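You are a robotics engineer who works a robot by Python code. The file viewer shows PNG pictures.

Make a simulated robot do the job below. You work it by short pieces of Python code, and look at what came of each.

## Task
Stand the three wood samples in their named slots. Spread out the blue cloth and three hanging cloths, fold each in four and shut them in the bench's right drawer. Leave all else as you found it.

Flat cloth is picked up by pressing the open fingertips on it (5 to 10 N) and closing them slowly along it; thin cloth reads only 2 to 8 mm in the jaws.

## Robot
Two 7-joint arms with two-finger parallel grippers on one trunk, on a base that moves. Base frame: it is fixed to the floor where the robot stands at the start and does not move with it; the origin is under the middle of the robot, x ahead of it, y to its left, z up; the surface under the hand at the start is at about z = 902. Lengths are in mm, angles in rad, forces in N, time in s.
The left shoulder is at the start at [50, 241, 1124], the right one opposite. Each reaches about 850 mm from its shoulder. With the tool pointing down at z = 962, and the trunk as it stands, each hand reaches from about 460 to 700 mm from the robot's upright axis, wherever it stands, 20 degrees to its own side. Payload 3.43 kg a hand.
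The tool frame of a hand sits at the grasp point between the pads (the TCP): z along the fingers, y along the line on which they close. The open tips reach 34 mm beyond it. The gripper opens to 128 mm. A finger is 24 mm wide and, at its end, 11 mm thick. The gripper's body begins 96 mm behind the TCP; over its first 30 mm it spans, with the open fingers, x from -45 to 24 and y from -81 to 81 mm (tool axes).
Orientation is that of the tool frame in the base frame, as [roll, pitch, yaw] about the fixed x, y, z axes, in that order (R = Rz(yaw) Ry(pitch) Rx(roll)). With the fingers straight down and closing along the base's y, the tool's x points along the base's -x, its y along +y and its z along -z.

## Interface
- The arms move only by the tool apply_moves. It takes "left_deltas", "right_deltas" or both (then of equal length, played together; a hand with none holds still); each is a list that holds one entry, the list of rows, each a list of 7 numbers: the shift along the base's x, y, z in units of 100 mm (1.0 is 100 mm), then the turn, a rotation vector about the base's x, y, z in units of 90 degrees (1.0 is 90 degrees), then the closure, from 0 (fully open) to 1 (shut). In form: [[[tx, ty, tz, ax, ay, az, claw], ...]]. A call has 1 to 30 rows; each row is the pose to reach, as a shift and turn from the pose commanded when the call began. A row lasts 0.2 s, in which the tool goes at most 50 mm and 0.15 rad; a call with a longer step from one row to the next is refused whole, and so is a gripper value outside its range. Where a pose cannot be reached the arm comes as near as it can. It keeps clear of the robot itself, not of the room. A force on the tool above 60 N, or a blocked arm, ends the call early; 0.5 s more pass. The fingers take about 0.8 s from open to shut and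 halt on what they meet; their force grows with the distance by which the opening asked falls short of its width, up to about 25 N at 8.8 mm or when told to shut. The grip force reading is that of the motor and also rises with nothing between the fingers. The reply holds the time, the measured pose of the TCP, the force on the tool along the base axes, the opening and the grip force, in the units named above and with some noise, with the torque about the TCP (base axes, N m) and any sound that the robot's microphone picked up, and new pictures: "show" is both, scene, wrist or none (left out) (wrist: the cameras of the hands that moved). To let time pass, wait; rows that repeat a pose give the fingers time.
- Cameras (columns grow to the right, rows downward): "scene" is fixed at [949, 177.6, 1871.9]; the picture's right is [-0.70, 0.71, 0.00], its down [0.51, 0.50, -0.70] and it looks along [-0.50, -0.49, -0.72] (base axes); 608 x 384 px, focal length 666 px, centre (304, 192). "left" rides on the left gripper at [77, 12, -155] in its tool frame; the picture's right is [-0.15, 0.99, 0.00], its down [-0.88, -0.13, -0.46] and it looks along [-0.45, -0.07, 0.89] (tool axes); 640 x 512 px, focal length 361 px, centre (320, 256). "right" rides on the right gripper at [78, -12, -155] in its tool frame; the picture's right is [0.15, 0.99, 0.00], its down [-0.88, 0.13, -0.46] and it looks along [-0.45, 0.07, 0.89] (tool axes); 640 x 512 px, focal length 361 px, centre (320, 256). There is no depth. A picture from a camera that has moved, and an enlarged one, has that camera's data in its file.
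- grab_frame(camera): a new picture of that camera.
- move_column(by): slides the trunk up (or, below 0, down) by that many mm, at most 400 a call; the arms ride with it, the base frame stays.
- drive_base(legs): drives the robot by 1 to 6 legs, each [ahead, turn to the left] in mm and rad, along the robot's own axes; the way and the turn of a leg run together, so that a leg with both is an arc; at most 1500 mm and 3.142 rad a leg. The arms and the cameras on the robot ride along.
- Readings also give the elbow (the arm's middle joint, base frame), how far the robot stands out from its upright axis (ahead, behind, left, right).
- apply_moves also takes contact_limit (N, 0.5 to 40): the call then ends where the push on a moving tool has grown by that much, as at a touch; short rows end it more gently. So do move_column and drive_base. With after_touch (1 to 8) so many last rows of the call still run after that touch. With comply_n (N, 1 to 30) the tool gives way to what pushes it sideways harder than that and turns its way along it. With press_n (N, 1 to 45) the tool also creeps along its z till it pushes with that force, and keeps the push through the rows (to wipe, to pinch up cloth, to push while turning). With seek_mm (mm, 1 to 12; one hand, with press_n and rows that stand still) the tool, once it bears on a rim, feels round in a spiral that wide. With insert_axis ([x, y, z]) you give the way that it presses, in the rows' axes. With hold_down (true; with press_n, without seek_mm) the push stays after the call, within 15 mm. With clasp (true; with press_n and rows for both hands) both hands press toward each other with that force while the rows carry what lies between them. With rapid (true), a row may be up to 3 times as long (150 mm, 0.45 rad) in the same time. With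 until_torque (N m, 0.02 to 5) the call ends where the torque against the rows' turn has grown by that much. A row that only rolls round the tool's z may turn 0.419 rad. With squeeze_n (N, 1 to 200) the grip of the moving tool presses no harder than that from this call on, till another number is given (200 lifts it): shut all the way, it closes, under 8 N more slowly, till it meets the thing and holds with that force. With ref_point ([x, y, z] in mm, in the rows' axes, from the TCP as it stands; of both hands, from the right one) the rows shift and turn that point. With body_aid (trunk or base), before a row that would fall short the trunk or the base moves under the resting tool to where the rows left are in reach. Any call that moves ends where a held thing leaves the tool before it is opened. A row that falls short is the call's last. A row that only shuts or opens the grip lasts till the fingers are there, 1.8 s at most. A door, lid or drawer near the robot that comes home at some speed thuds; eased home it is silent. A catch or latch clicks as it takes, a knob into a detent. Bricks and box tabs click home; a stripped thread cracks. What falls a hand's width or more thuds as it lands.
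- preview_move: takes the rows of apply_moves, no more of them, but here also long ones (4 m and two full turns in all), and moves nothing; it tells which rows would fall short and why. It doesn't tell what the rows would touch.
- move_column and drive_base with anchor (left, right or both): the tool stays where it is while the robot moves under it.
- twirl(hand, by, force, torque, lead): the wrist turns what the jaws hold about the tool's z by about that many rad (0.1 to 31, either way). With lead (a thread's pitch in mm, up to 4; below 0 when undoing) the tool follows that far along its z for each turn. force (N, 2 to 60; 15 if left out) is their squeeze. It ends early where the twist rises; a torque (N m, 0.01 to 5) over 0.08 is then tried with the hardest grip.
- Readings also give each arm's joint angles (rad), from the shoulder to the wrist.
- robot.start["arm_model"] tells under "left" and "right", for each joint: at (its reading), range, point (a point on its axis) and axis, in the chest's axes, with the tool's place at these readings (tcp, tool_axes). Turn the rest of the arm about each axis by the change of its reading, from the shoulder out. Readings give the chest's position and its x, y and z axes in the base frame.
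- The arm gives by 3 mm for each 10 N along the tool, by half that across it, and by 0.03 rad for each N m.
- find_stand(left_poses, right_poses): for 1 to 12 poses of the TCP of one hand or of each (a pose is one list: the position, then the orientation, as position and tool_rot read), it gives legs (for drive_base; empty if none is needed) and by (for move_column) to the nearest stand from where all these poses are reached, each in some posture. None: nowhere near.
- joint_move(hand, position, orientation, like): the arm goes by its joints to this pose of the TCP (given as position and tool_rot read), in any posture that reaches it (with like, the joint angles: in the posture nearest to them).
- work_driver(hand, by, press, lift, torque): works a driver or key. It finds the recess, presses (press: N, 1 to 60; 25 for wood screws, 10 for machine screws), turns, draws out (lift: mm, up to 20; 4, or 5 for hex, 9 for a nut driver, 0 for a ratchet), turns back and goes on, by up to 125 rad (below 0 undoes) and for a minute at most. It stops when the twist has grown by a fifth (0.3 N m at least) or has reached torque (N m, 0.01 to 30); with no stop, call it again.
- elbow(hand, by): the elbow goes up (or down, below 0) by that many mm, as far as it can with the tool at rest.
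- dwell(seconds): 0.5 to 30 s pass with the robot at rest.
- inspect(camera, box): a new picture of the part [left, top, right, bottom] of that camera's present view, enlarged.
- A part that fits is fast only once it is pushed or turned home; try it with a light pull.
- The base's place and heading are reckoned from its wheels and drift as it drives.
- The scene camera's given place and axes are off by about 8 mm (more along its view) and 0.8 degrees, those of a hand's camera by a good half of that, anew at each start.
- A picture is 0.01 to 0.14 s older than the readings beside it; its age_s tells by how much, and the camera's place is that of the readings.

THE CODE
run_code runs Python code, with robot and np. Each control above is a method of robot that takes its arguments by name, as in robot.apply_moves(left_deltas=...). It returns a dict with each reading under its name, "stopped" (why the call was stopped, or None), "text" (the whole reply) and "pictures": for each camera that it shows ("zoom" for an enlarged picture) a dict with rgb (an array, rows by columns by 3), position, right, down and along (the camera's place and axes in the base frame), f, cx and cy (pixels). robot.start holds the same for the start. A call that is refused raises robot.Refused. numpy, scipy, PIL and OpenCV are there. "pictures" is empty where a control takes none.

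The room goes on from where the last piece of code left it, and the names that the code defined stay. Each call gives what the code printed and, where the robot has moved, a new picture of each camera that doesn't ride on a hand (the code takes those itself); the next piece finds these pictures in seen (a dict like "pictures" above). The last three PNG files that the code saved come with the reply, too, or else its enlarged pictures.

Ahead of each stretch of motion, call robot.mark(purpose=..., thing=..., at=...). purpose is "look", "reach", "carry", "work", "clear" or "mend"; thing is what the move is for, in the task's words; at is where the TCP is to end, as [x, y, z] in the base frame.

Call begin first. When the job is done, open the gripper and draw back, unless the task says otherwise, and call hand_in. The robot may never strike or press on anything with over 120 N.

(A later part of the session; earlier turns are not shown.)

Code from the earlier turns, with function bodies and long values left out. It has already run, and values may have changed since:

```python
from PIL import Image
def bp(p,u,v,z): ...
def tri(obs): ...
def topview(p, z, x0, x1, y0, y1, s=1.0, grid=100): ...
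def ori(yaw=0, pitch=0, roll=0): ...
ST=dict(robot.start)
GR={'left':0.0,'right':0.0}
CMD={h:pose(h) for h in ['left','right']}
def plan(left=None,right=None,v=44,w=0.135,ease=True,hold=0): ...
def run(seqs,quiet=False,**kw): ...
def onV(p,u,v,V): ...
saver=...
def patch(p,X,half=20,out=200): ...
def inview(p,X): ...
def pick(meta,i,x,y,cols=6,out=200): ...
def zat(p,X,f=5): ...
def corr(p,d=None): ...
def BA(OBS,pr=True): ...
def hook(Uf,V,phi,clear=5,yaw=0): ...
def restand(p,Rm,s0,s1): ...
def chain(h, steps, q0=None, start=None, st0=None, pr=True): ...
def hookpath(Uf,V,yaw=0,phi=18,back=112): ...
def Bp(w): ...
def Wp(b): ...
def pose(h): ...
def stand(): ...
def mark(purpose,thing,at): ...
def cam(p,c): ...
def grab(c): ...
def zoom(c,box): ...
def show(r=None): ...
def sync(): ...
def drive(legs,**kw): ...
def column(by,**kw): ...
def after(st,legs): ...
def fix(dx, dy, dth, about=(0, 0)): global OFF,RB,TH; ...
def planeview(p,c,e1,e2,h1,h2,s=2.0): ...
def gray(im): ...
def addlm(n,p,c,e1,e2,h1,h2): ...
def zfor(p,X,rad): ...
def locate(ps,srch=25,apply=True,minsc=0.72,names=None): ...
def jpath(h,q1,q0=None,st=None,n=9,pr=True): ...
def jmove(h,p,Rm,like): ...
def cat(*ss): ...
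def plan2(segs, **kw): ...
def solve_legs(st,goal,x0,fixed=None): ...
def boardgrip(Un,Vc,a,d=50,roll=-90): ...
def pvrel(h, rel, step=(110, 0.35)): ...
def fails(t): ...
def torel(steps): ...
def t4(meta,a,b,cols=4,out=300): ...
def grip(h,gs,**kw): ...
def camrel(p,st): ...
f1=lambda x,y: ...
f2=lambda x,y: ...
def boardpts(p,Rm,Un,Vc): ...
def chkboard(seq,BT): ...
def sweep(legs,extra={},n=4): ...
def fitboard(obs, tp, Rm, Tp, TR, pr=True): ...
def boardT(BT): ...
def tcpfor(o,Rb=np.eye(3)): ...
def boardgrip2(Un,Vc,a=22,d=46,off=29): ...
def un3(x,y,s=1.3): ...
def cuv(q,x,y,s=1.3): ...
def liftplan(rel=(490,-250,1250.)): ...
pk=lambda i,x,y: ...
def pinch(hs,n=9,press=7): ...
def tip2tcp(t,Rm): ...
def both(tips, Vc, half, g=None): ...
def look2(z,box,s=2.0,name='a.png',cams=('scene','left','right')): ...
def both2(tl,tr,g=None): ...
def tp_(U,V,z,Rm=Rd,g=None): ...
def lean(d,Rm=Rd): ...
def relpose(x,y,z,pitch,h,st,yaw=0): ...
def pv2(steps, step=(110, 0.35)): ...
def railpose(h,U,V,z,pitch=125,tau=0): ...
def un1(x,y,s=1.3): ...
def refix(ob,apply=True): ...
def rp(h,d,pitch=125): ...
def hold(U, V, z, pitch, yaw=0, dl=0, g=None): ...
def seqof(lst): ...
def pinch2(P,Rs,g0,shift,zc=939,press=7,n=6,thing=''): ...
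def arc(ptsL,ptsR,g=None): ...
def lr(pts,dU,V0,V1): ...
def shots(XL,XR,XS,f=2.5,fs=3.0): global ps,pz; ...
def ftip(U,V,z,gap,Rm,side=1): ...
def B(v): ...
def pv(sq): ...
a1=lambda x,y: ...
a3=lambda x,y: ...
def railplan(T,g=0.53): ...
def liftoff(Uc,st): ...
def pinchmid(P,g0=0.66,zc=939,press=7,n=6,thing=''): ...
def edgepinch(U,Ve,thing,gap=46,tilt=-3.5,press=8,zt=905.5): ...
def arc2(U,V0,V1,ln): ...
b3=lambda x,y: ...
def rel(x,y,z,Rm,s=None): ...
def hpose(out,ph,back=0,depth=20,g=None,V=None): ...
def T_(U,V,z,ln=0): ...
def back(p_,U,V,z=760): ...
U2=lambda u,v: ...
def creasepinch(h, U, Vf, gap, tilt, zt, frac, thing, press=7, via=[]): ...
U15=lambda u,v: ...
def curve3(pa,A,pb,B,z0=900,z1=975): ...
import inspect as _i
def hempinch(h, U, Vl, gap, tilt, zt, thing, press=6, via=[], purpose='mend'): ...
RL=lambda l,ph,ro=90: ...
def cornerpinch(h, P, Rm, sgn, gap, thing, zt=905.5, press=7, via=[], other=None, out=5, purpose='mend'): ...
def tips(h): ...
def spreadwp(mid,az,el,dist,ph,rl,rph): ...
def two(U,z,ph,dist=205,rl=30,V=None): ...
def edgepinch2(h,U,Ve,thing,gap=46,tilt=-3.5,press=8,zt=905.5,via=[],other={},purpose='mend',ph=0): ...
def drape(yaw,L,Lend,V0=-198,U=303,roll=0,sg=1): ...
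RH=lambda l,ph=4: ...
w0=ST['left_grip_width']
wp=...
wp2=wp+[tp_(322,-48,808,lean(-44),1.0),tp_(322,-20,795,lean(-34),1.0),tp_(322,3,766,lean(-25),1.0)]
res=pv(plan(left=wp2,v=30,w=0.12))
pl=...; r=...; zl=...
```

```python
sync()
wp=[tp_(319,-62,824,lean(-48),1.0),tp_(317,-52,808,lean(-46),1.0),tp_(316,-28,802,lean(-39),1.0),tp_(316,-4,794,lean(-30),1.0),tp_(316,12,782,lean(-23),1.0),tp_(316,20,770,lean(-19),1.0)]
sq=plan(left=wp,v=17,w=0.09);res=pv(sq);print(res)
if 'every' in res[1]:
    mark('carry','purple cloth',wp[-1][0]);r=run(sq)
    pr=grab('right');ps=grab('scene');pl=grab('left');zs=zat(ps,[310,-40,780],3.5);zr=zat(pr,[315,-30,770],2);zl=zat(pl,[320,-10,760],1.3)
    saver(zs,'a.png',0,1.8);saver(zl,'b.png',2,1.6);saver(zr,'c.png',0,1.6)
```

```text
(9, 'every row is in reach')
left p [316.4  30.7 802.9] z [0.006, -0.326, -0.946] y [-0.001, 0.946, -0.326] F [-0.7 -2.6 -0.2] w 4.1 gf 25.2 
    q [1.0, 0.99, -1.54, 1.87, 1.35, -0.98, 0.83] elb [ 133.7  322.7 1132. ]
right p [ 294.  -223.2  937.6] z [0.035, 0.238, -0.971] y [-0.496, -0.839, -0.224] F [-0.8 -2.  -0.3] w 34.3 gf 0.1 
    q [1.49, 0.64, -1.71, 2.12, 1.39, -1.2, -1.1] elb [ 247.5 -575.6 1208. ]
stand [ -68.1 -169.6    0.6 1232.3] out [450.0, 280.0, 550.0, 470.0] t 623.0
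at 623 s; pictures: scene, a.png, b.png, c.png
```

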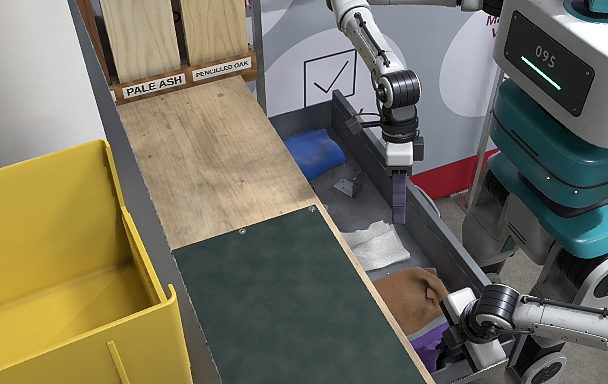

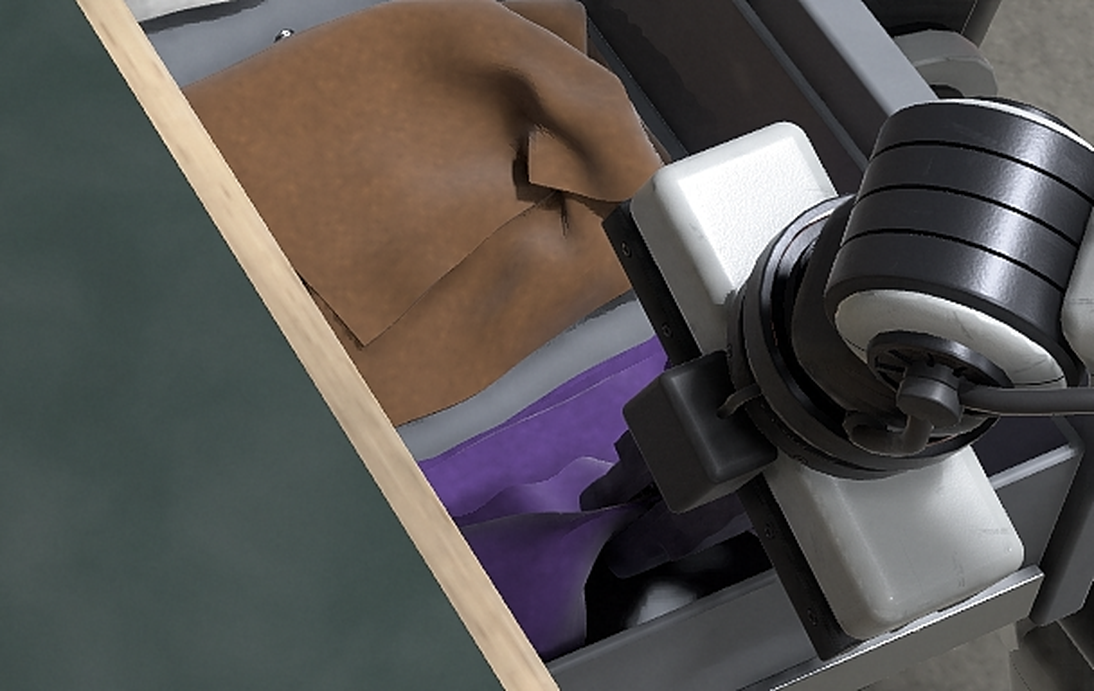

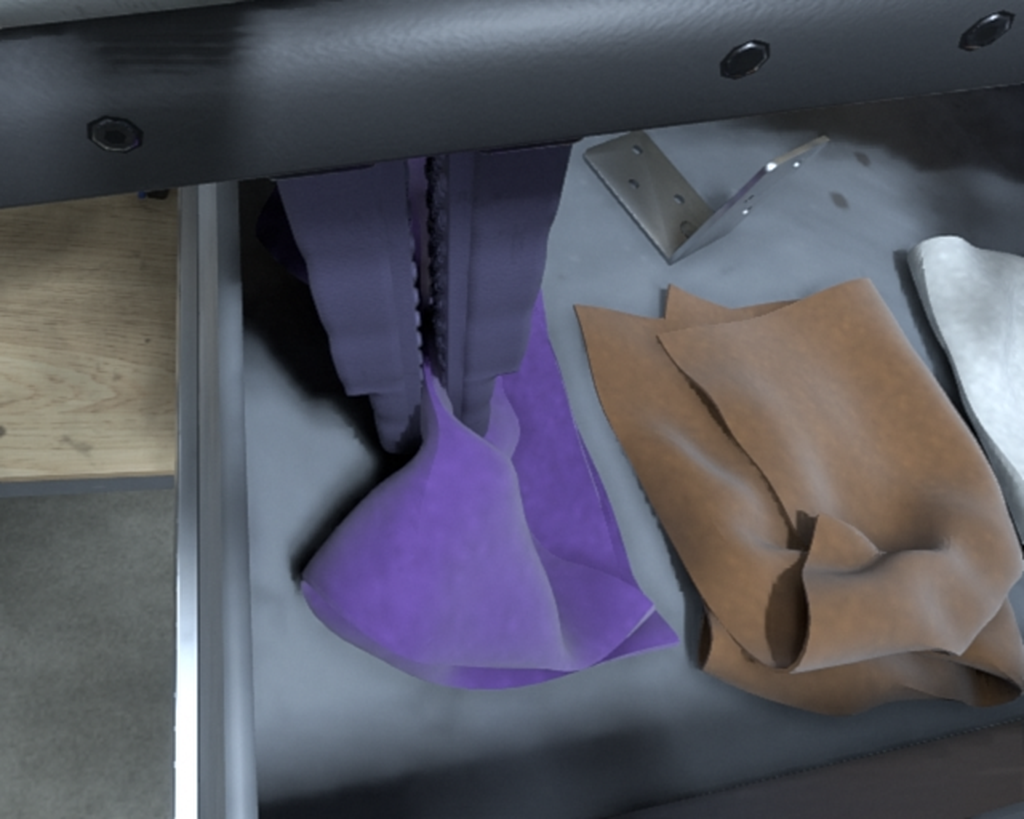

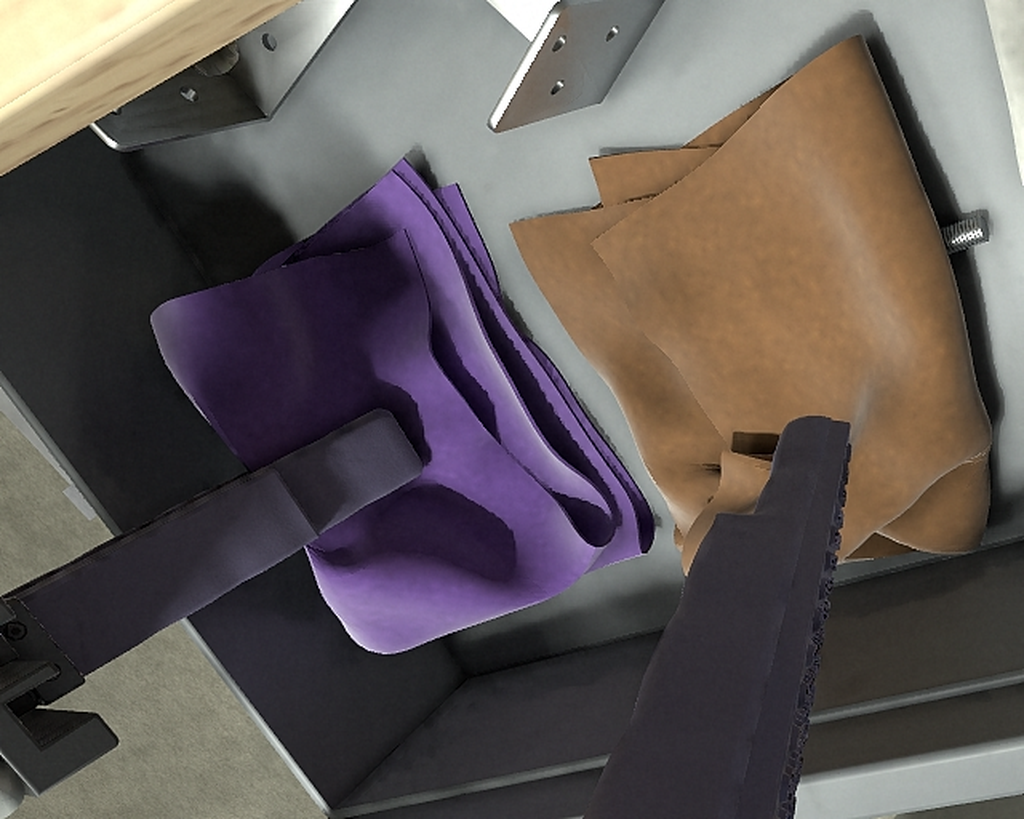

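```python
p0,R0=CMD['left'];g1=1-30/128
sh=-13*R0[:,1]
s1={'left':[(p0+sh*0.4,R0,0.86),(p0+sh,R0,g1),(p0+sh,R0,g1)]}
keep=dict(CMD),dict(GR);CMD['left']=(p0+sh,R0);GR['left']=g1
s2=plan(left=[(p0+sh+[0,17,32],lean(-14),g1),tp_(316,36,850,lean(-12),g1),tp_(325,45,925,lean(-12),0.62)],v=26,w=0.12)
CMD.update(keep[0]);GR.update(keep[1])
sq=cat(s1,s2);res=pv(sq);print(res)
if 'every' in res[1]:
    mark('clear','purple cloth',s2['left'][-1][0]);r=run(sq)
    pr=grab('right');ps=grab('scene');pl=grab('left');zs=zat(ps,[310,-60,770],3.2);zr=zat(pr,[315,-40,760],1.9);zl=zat(pl,[310,-50,760],1.7)
    saver(zs,'a.png',0,1.8);saver(zl,'b.png',2,1.6);saver(zr,'c.png',0,1.6)
```

```text
(11, 'every row is in reach')
left p [324.9  51.8 959.6] z [0.006, -0.208, -0.978] y [0.003, 0.978, -0.208] F [-0.8 -2.8 -1.6] w 49.3 gf 0.0 
    q [1.3, 1.07, -1.4, 2.07, 1.54, -1.4, 0.96] elb [ 137.6  337.2 1192. ]
right p [ 294.  -223.2  937.6] z [0.033, 0.239, -0.97] y [-0.496, -0.839, -0.224] F [-0.9 -1.8 -0.2] w 34.3 gf 0.0 
    q [1.49, 0.64, -1.71, 2.12, 1.39, -1.2, -1.1] elb [ 247.5 -575.6 1208. ]
stand [ -68.1 -169.6    0.6 1232.3] out [450.0, 280.0, 570.0, 470.0] t 625.8
at 626 s; pictures: scene, a.png, b.png, c.png
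```

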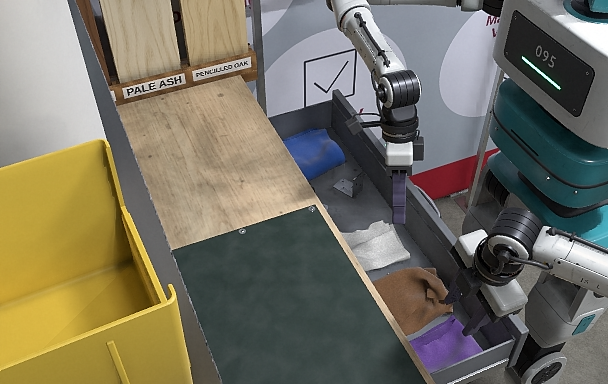

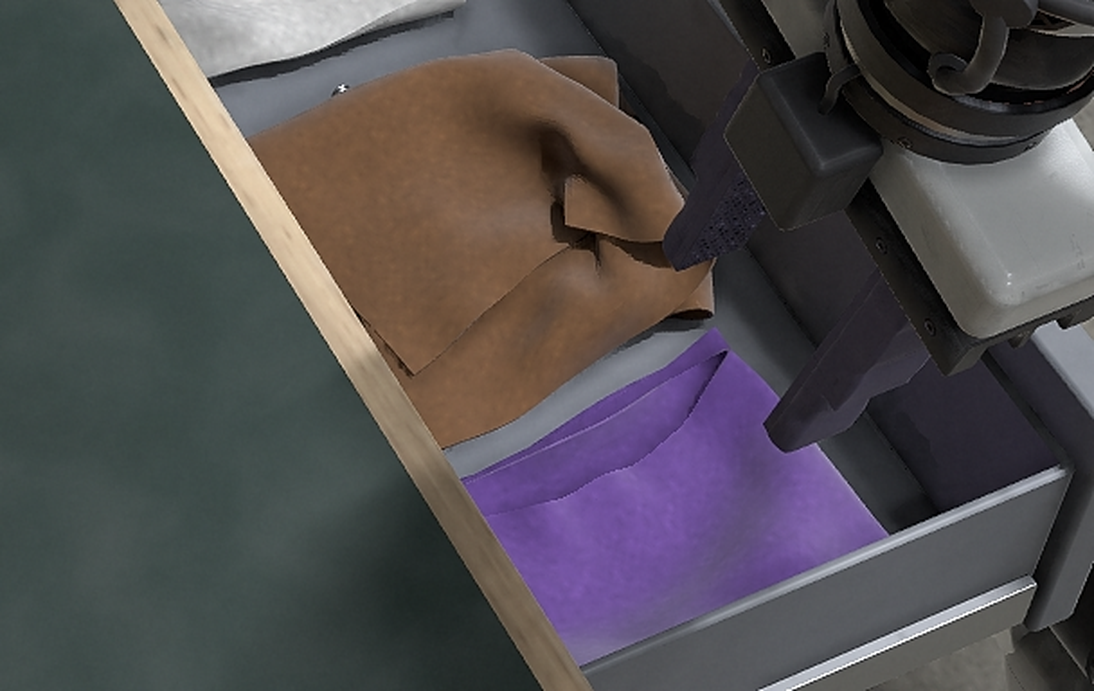

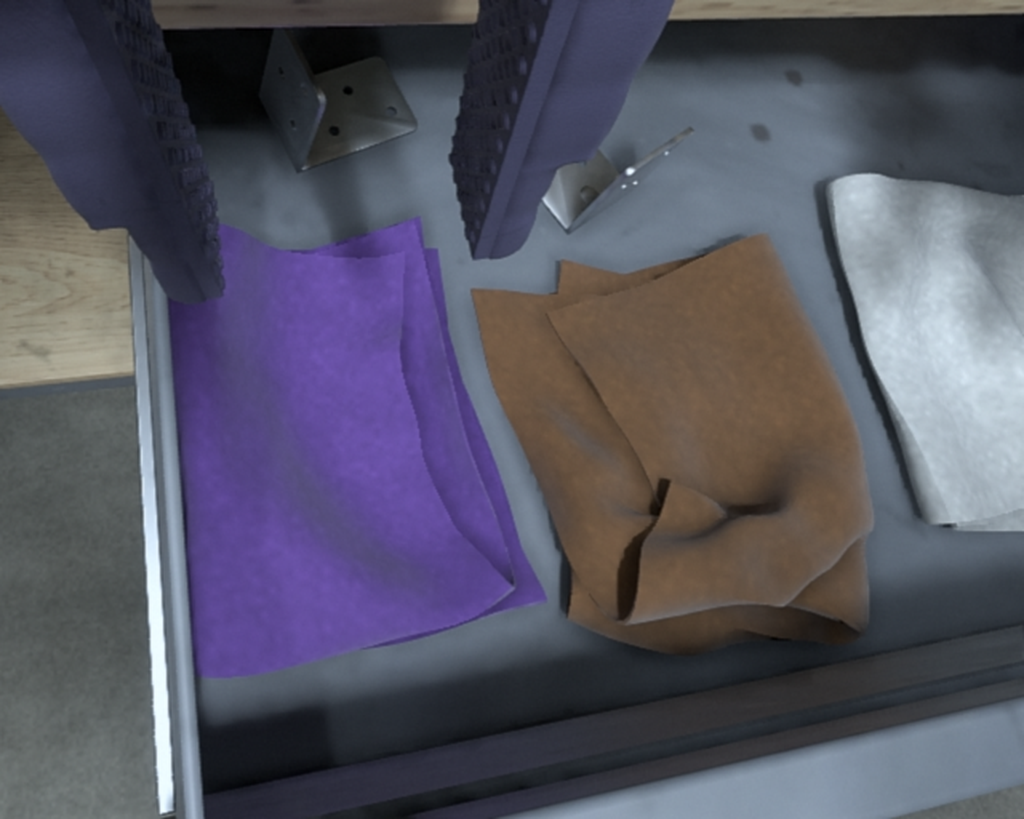

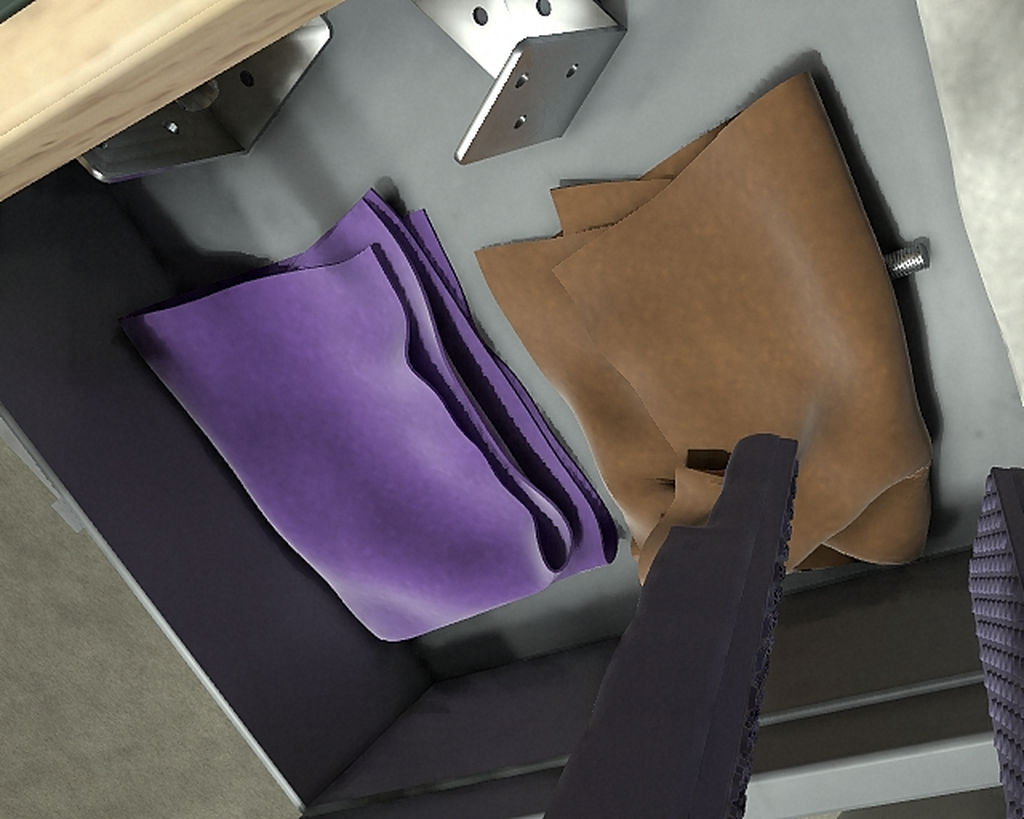

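```python
print('brown hump',tri([(zl,*U2(790,603)),(zs,645/1.8,125/1.8)]))
print('brown ruck',tri([(zl,*U2(670,482)),(zs,567/1.8,225/1.8),(zr,677/1.6,470/1.6)]))
print('brown notch',tri([(zl,*U2(868,535)),(zs,525/1.8,53/1.8),(zr,928/1.6,468/1.6)]))
print('brown L1',tri([(zl,*U2(547,309)),(zs,412/1.8,375/1.8),(zr,553/1.6,267/1.6)]))
print('brown L2',tri([(zl,*U2(472,290)),(zr,476/1.6,250/1.6)]),'L3',tri([(zl,*U2(561,261)),(zr,551/1.6,188/1.6)]))
print('brown crease far',tri([(zl,*U2(765,236)),(zr,803/1.6,73/1.6)]))
print('purple near',tri([(zl,*U2(200,677)),(zr,390/1.6,640/1.6)]))
for V in (60,67): print('purple far',onV(zr,120/1.6,320/1.6,V),onV(zr,290/1.6,550/1.6,V),onV(zr,388/1.6,640/1.6,V))
print('purple L1',tri([(zl,*U2(406,254)),(zr,376/1.6,243/1.6)]),'L2',tri([(zl,*U2(417,218)),(zr,370/1.6,190/1.6)]),'L4',tri([(zl,*U2(437,249)),(zr,424/1.6,210/1.6)]))
saver(zat(pr,[365,-95,752],6),'a.png',0,1.5)
saver(zat(pl,[260,-100,770],4),'b.png',2,1.5)
saver(zat(ps,[330,-600,770],5),'c.png',0,1.8)
```

```text
brown hump (array([ 236.7, -122.9,  781.9]), [array([ 3. , -0.1]), array([-0.7, -2.3])])
brown ruck (array([280.8, -98.6, 774.5]), [array([-0.1,  1.9]), array([1.2, 0.6]), array([1. , 0.4])])
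brown notch (array([ 252.7, -176.9,  764.9]), [array([-0.2,  0.3]), array([-2.1,  1.3]), array([0.5, 3.3])])
brown L1 (array([352.6, -78. , 754.4]), [array([0.5, 1.3]), array([-0. ,  0.1]), array([1.2, 1.4])])
brown L2 (array([365.9, -50.4, 748.7]), [array([1.1, 2.7]), array([2.7, 2.7])]) L3 (array([373.6, -90.1, 752.8]), [array([1.1, 2.6]), array([2.7, 2.9])])
brown crease far (array([ 374.1, -184.2,  759.4]), [array([0.8, 1.4]), array([1.5, 2.1])])
purple near (array([245.8,  69.3, 762.7]), [array([0.1, 0.2]), array([0.1, 0.1])])
purple far [391.5  60.  792.1] [299.4  60.  787. ] [249.5  60.  771.9]
purple far [392.1  67.  786.2] [298.1  67.  781. ] [247.2  67.  765.7]
purple L1 (array([380.1, -22.7, 758.1]), [array([1. , 2.9]), array([3. , 2.7])]) L2 (array([395.3, -30.5, 757.2]), [array([0.9, 2.6]), array([2.9, 2.6])]) L4 (array([384.1, -39.3, 748.8]), [array([0.8, 2.1]), array([2.2, 2.1])])
at 626 s; pictures: a.png, b.png, c.png
```

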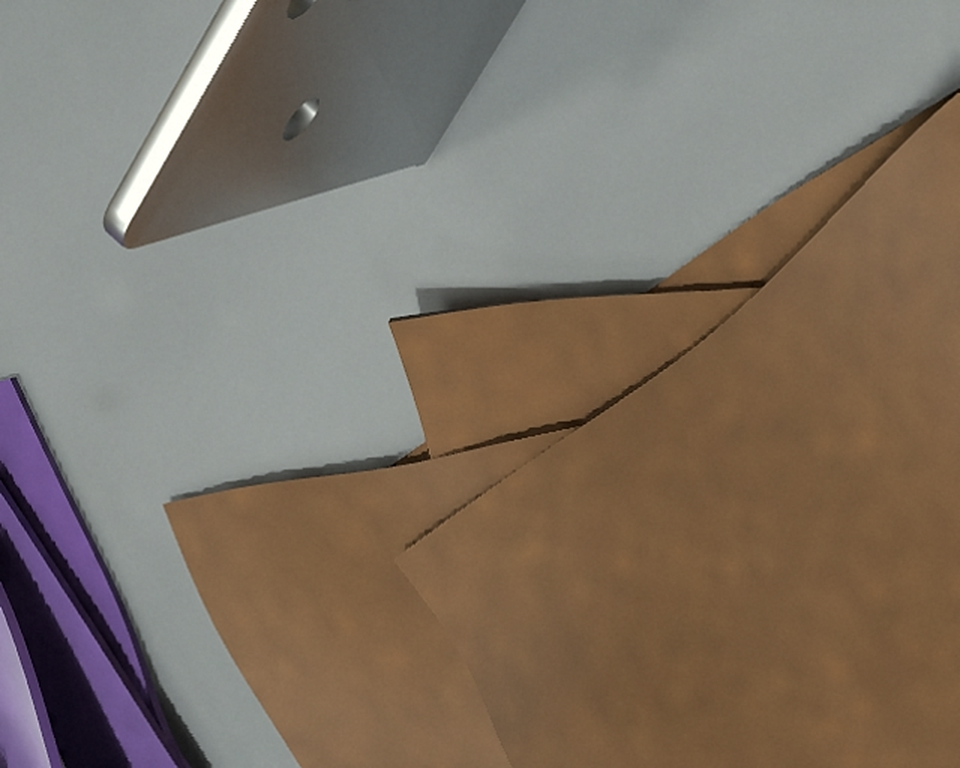

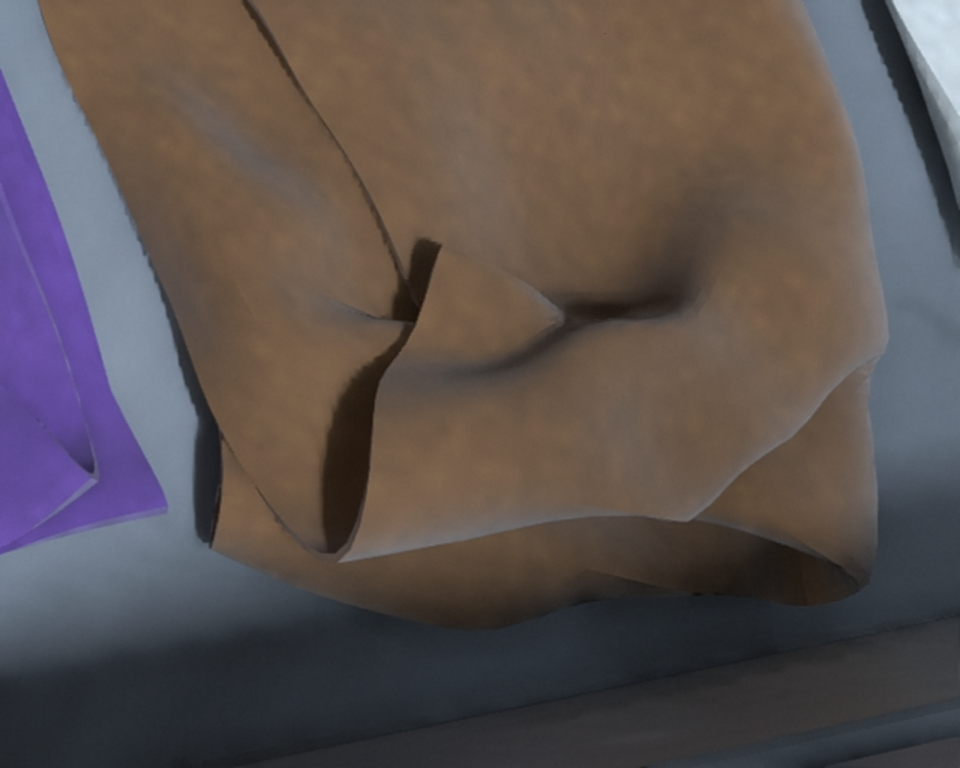

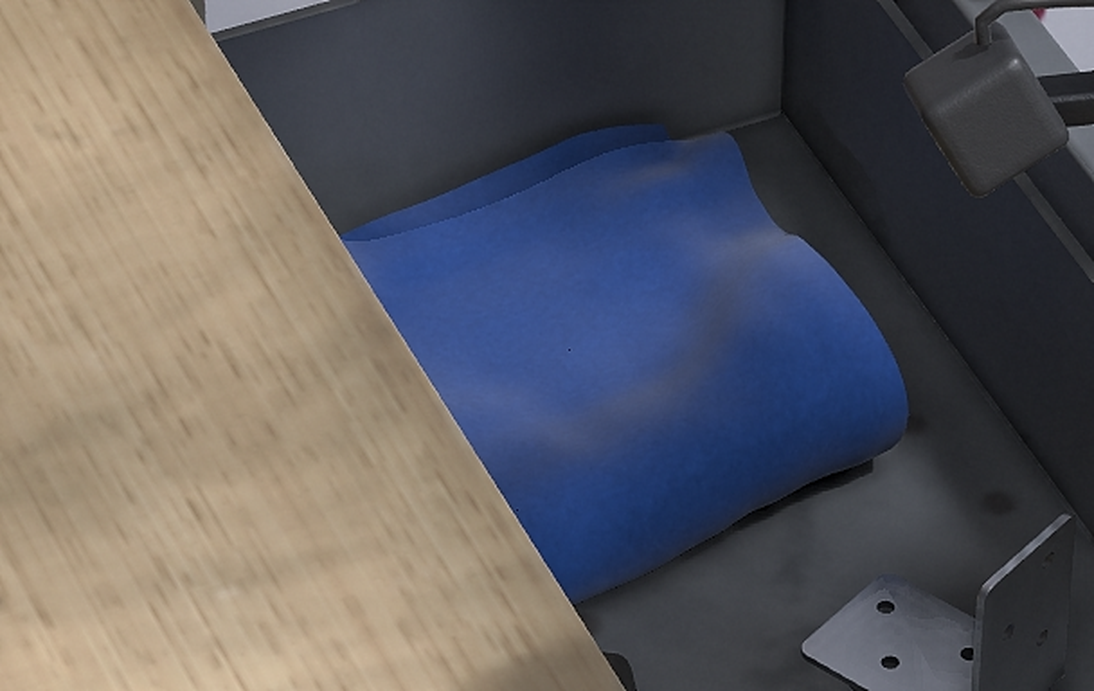

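```python
sync();Rm=lean(-15)
sq=plan(left=[tp_(340,-30,850,Rm,0.9),tp_(349,-67,790,Rm,1.0),tp_(349,-68,756,Rm,1.0)],v=30);res=pv(sq);print(res)
if 'every' in res[1]:
    mark('mend','brown cloth',tip2tcp([349,-87,751],Rm));r=run(sq,quiet=True)
    if not r['stopped']:
        p0,R0=CMD['left']
        r=run({'left':[(p0,R0,1.0)]*3+[(p0+[0,-20*k/4,0],R0,1.0) for k in range(1,5)]+[(p0+[0,-20,0],R0,1.0)]},press_n=4)
    pr=grab('right');pl=grab('left');saver(zat(pr,[330,-100,755],2.4),'a.png',0,1.6);saver(zat(pl,[320,-100,755],1.4),'b.png',2,1.6)
```

```text
(9, 'every row is in reach')
left p [349.2 -80.3 785.1] z [-0.003, -0.257, -0.966] y [-0.004, 0.966, -0.257] F [-1.4 -1.2  1.8] w 0.0 gf 19.4 
    q [1.02, 0.6, -1.56, 1.67, 1.21, -1.1, 1.08] elb [ 207.6  232.7 1093. ]
right p [ 293.9 -223.3  937.6] z [0.033, 0.239, -0.97] y [-0.496, -0.839, -0.224] F [-0.8 -1.6 -0.5] w 34.3 gf 0.0 
    q [1.49, 0.64, -1.71, 2.12, 1.39, -1.2, -1.1] elb [ 247.5 -575.6 1208. ]
stand [ -68.1 -169.6    0.6 1232.3] out [460.0, 280.0, 460.0, 470.0] t 629.8
at 630 s; pictures: scene, a.png, b.png
```

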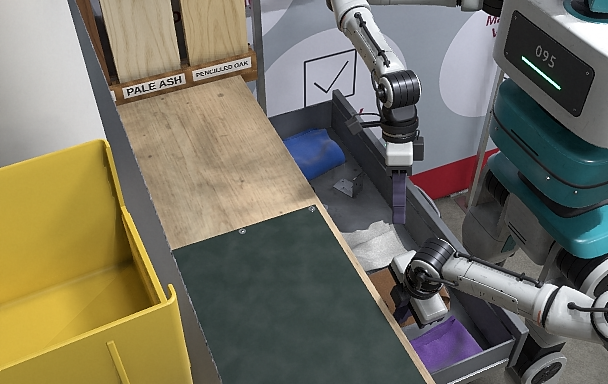

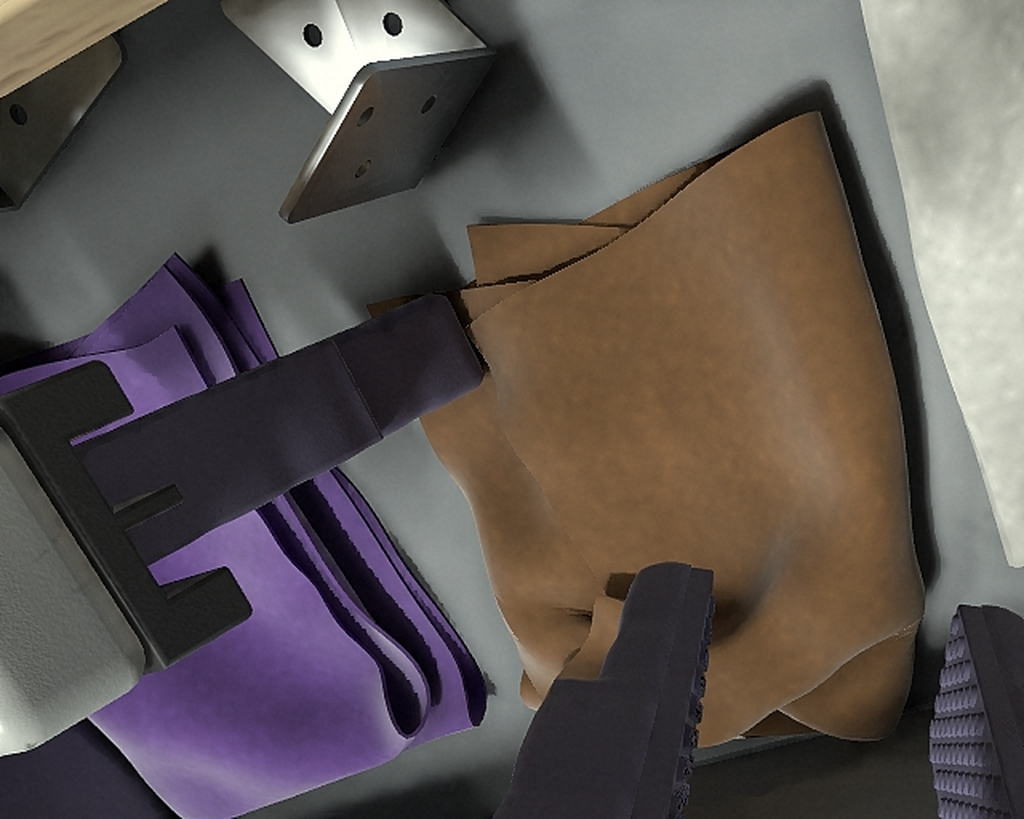

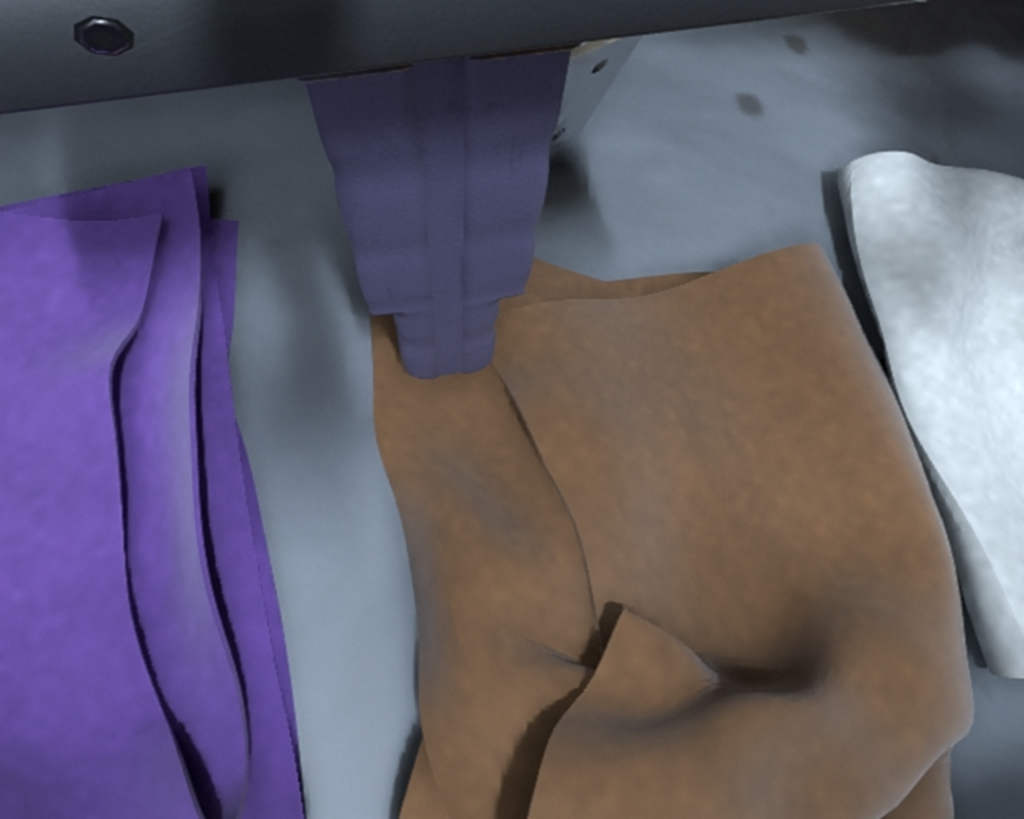

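```python
z2=zat(grab('right'),[330,-100,755],2.4)
for n,q,z in [('L2',(368,305),749),('L3',(468,226),753),('L1',(470,325),755),('crease',(815,113),759.4)]: print(n,bp(z2,q[0]/1.6,q[1]/1.6,z))
```

```text
L2 [367.4 -70.6 749. ]
L3 [ 374.6 -109.8  753. ]
L1 [353.5 -99.2 755. ]
crease [ 366.3 -203.8  759.4]
at 630 s; pictures: 1433_zoom.png
```

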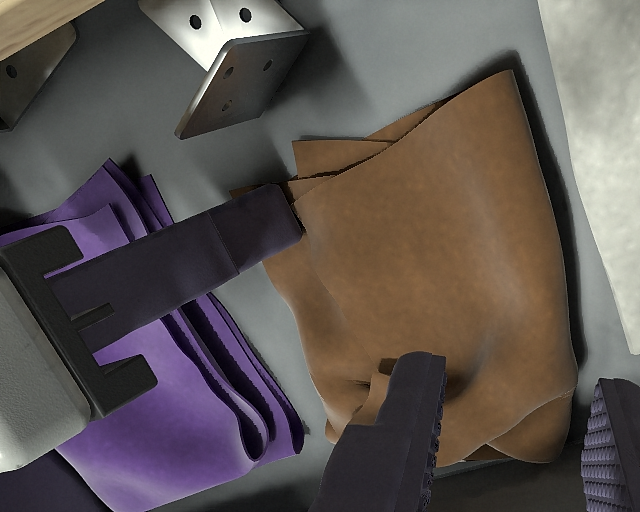

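```python
sync();p0,R0=CMD['left'];g=1-26/128
for ph in (0,-3,-6,-8):
    wr=[tp_(255,-262,925,ori(0,0,-122),0.76),tp_(185,-300,905,ori(0,ph,-95),g),hpose(277,ph,68,22,g=g)]
    res=pv(plan(right=wr+[hpose(277,ph,0,22,g=g)],v=34,w=0.14));print(ph,res)
    if 'every' in res[1]: break
wl=[(p0+[0,3,35],R0,1.0),tp_(345,-30,900,lean(-10),0.8),tp_(345,90,1010,lean(-3),0.4)]
sq=plan(left=wl,right=wr,v=34,w=0.14);res=pv(sq);print(res)
if 'every' in res[1]:
    mark('reach',"bench's right drawer",hpose(277,ph,0,22)[0]);r=run(sq)
    pr=grab('right');pl=grab('left');ps=grab('scene')
    saver(zat(pr,[165,-308,800],1.5),'a.png',3,1.6);zs=zat(ps,[300,-300,780],1.5);saver(zs,'b.png',0,1.9);saver(pl,'c.png',2,1.6)
```

```text
0 (13, ['right 9 | row 9: joint 4 at its end (1 is at the shoulder)'])
-3 (13, 'every row is in reach')
(11, 'every row is in reach')
left p [ 344.7   91.6 1043.7] z [-0.002, -0.056, -0.998] y [0.001, 0.998, -0.056] F [-3.1 -2.1  0.3] w 76.5 gf 0.0 
    q [1.47, 1.02, -1.3, 1.98, 1.64, -1.72, 0.94] elb [ 154.5  329.9 1220. ]
right p [ 159.3 -308.3  879.2] z [-0.049, -0.007, -0.999] y [-0.999, -0.002, 0.049] F [ 0.4 -0.5  0.3] w 27.2 gf 0.1 
    q [1.37, 0.71, -1.92, 2.46, 1.14, -1.39, 0.24] elb [ 228.4 -595.1 1177. ]
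stand [ -68.1 -169.6    0.6 1232.3] out [460.0, 280.0, 560.0, 500.0] t 633.0
at 633 s; pictures: scene, a.png, b.png, c.png
```

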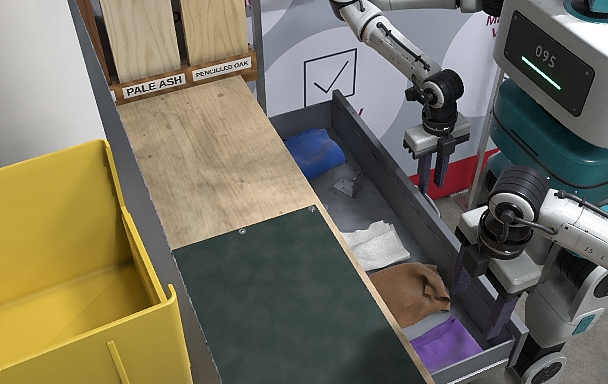

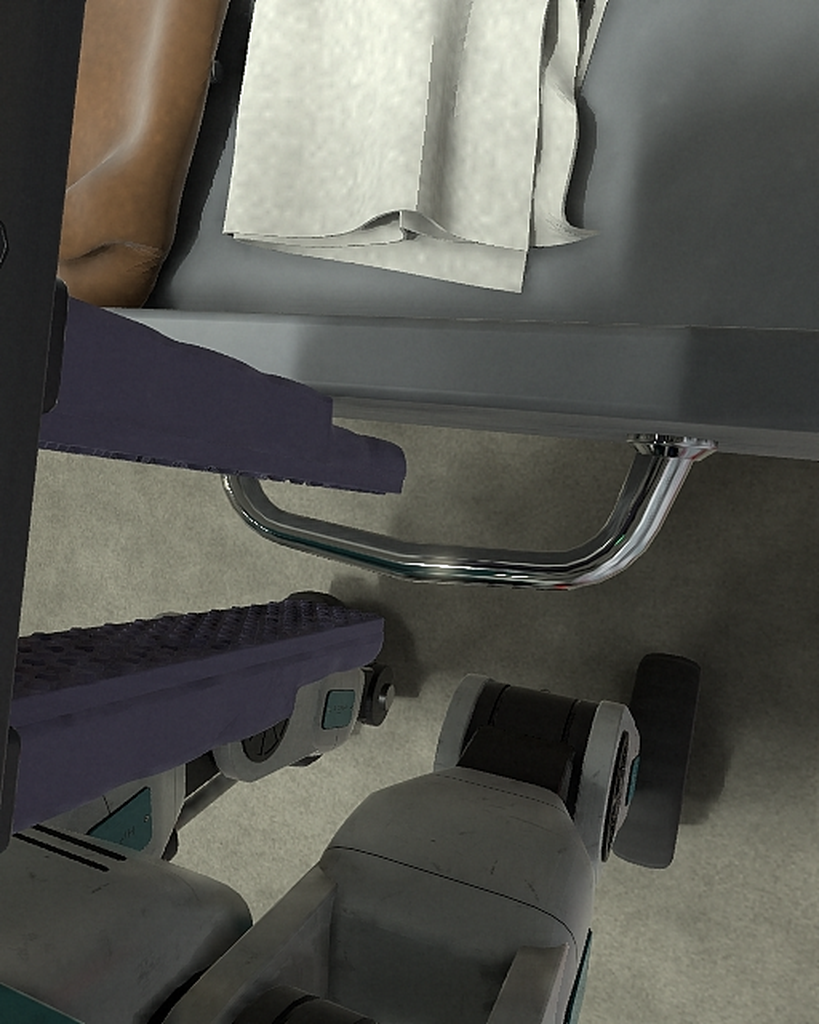

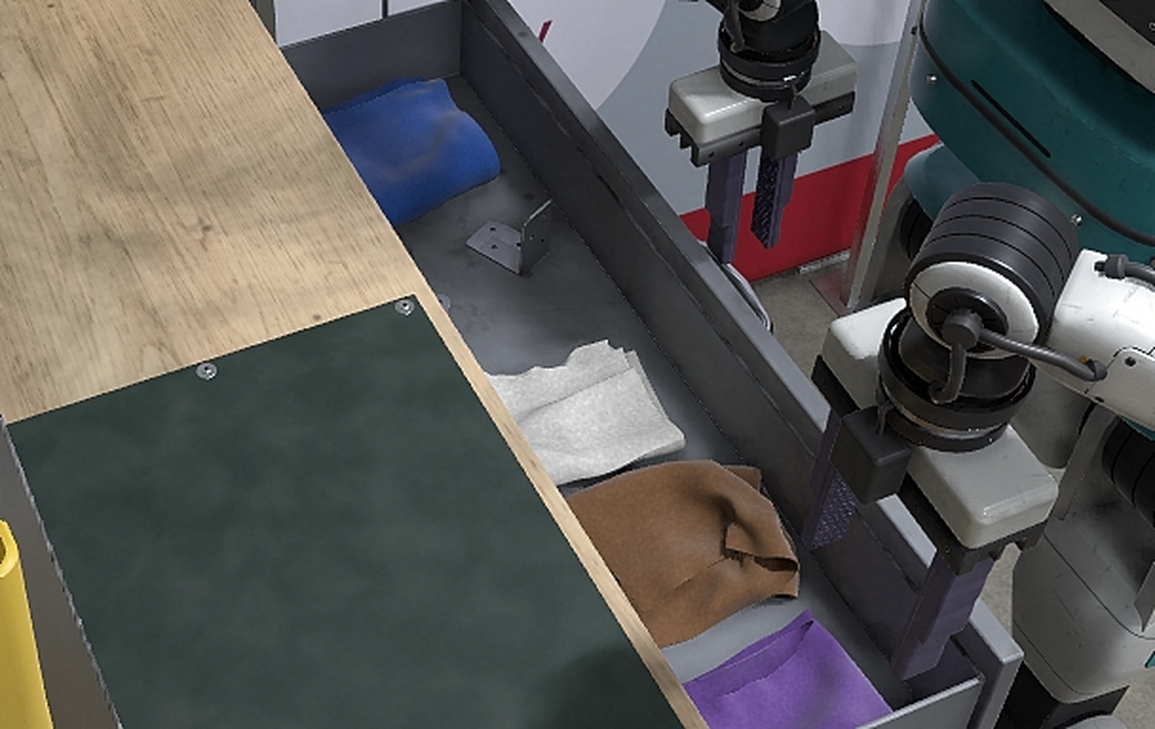

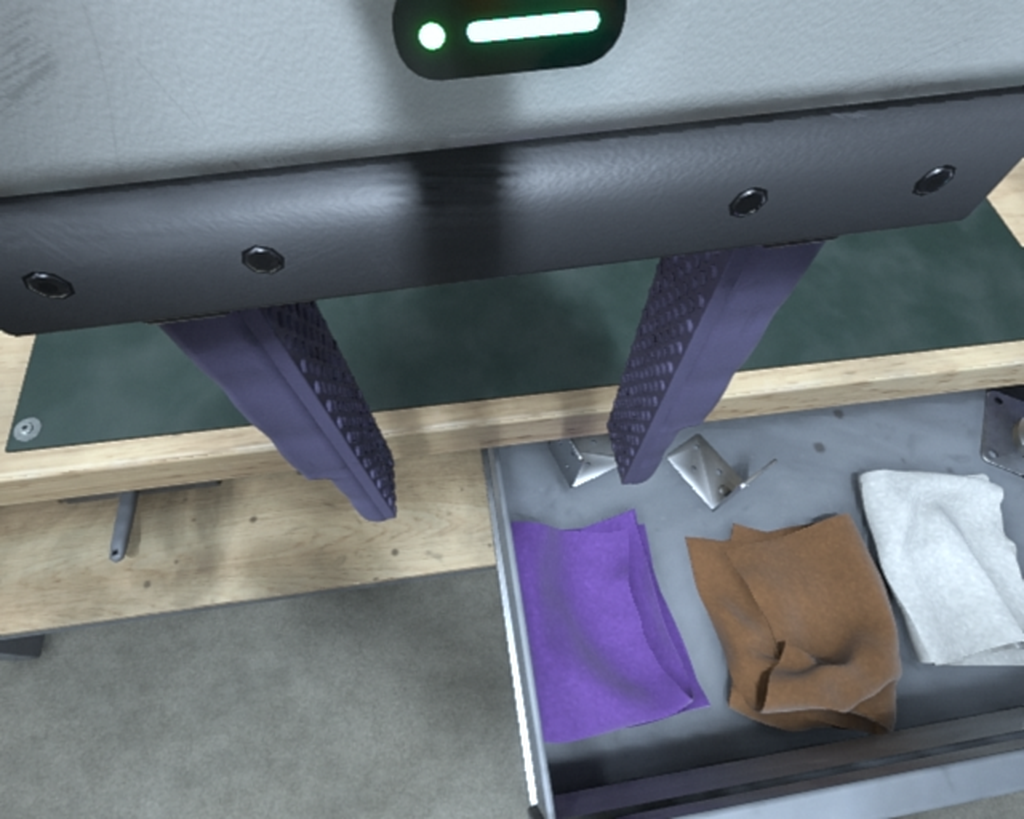

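```python
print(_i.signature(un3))
zz=zat(grab('right'),[165,-308,800],1.5)
for q in [(400,561),(430,565),(470,568)]: print(bp(zz,*un3(*q,1.6),799.7))
print('panel top front',bp(zz,*un3(500,405,1.6),858),'eye bolt tip',bp(zz,*un3(214,71,1.6),749))
```

```text
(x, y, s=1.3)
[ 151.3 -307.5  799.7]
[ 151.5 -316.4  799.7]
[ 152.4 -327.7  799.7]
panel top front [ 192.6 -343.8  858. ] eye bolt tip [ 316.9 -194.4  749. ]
at 633 s; pictures: 1445_zoom.png
```

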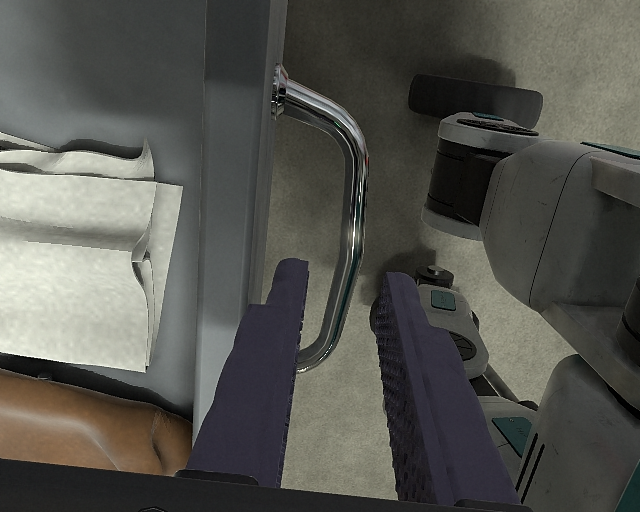

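```python
sync();g=1-24/128
sq=plan(right=[hpose(280,-3,45,22,g=g),hpose(280,-3,0,22,g=g)],v=24);sq['right']+=[(*sq['right'][-1][:2],1.0)]*2
res=pv(sq);print(res)
if 'every' in res[1]:
    mark('reach',"bench's right drawer",hpose(280,-3,0,22)[0]);r=run(sq)
    if not r['stopped'] and 6<ST['right_grip_width']<14:
        ph2=lambda o:float(np.interp(o,[0,60,130,200,280],[62,48,30,13,-3]))
        sq=plan(right=[hpose(o,ph2(o),0,22,g=1.0) for o in (240,200,165,130,95,60,25)],v=22);res=pv(sq);print(res)
        if 'every' in res[1]:
            mark('work',"bench's right drawer",hpose(0,62,0,22)[0]);r=run(sq)
pr=grab('right');saver(pr,'a.png',3,1.5)
```

```text
(5, 'every row is in reach')
left p [ 344.6   91.5 1043.7] z [-0.002, -0.056, -0.998] y [0.001, 0.998, -0.056] F [-2.4 -3.   0.4] w 76.5 gf 0.0 
    q [1.47, 1.02, -1.3, 1.98, 1.64, -1.72, 0.94] elb [ 154.5  329.9 1220. ]
right p [ 152.7 -308.8  812.1] z [-0.055, 0.004, -0.999] y [-0.998, 0.009, 0.055] F [-2.4 -1.3 -0.8] w 12.2 gf 24.8 
    q [1.22, 0.7, -2.02, 2.34, 0.93, -1.3, 0.24] elb [ 218.4 -591.6 1137. ]
stand [ -68.1 -169.6    0.6 1232.3] out [460.0, 280.0, 560.0, 490.0] t 634.9
(13, 'every row is in reach')
left p [ 344.5   91.4 1043.9] z [-0.002, -0.056, -0.998] y [0.001, 0.998, -0.056] F [-2.9 -3.5  0.7] w 76.5 gf 0.0 
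    q [1.47, 1.02, -1.3, 1.98, 1.64, -1.72, 0.94] elb [ 154.5  329.9 1220. ]
right p [ 394.4 -308.8  805.3] z [0.822, 0.001, -0.569] y [-0.569, 0.011, -0.822] F [-4.3 -3.9 -2.1] w 11.6 gf 25.1 
    q [1.11, 0.57, -2.14, 1.94, -0.17, -1.39, 0.53] elb [ 224.1 -560.2 1102. ]
stand [ -68.1 -169.6    0.6 1232.3] out [500.0, 280.0, 560.0, 460.0] t 638.0
at 638 s; pictures: scene, a.png
```

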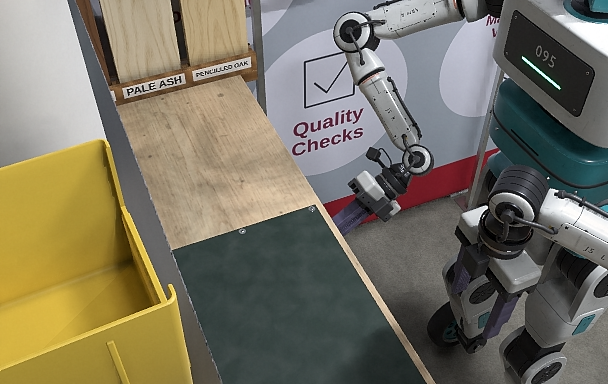

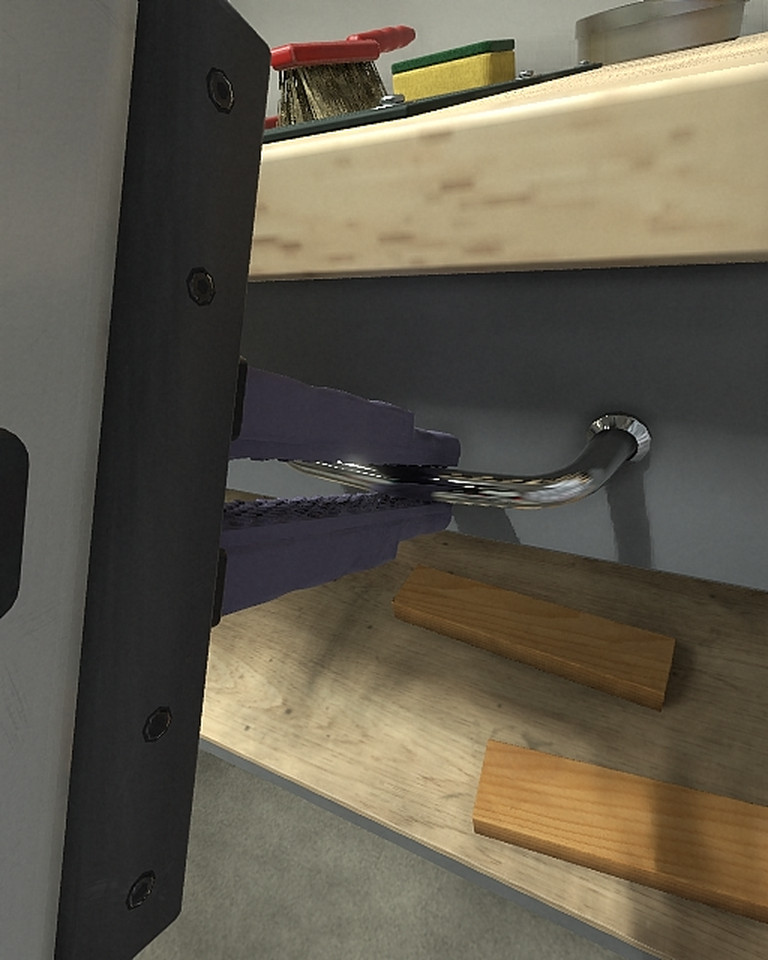

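```python
mark('work',"bench's right drawer",hpose(0,62,0,22)[0])
rows=[hpose(o,ph2(max(o,0)),0,22,g=1.0) for o in (20,15,11,7,4,1,-2,-5,-8)]
r=run({'right':rows},contact_limit=9)
p,Rm=pose('right');print('bar at',p+12*Rm[:,2])
pr=grab('right');saver(pr,'a.png',3,1.5)
```

```text
STOPPED: stopped in row 9 (right hand): the force on the tool changed by as much as was asked; the commanded pose now lies on the row's line, as far along as the tool got
left p [ 344.7   91.4 1043.7] z [-0.002, -0.056, -0.998] y [0.001, 0.998, -0.056] F [-1.1 -3.6  1.2] w 76.5 gf 0.1 
    q [1.47, 1.02, -1.3, 1.98, 1.64, -1.72, 0.94] elb [ 154.5  329.9 1220. ]
right p [ 422.3 -308.8  804.3] z [0.877, 0.0, -0.481] y [-0.481, 0.01, -0.876] F [-1.9 -5.9 -2.2] w 11.6 gf 25.2 
    q [1.09, 0.54, -2.15, 1.84, -0.26, -1.38, 0.58] elb [ 225.8 -550.9 1095. ]
stand [ -68.  -169.5    0.6 1232.3] out [530.0, 280.0, 560.0, 460.0] t 640.5
  > heard: click
  > stopped in row 9 (right hand): the force on the tool changed by as much as was asked; the commanded pose now lies on the row's line, as far along as the tool got
bar at [ 432.9 -308.8  798.5]
at 640 s; pictures: scene, a.png
```

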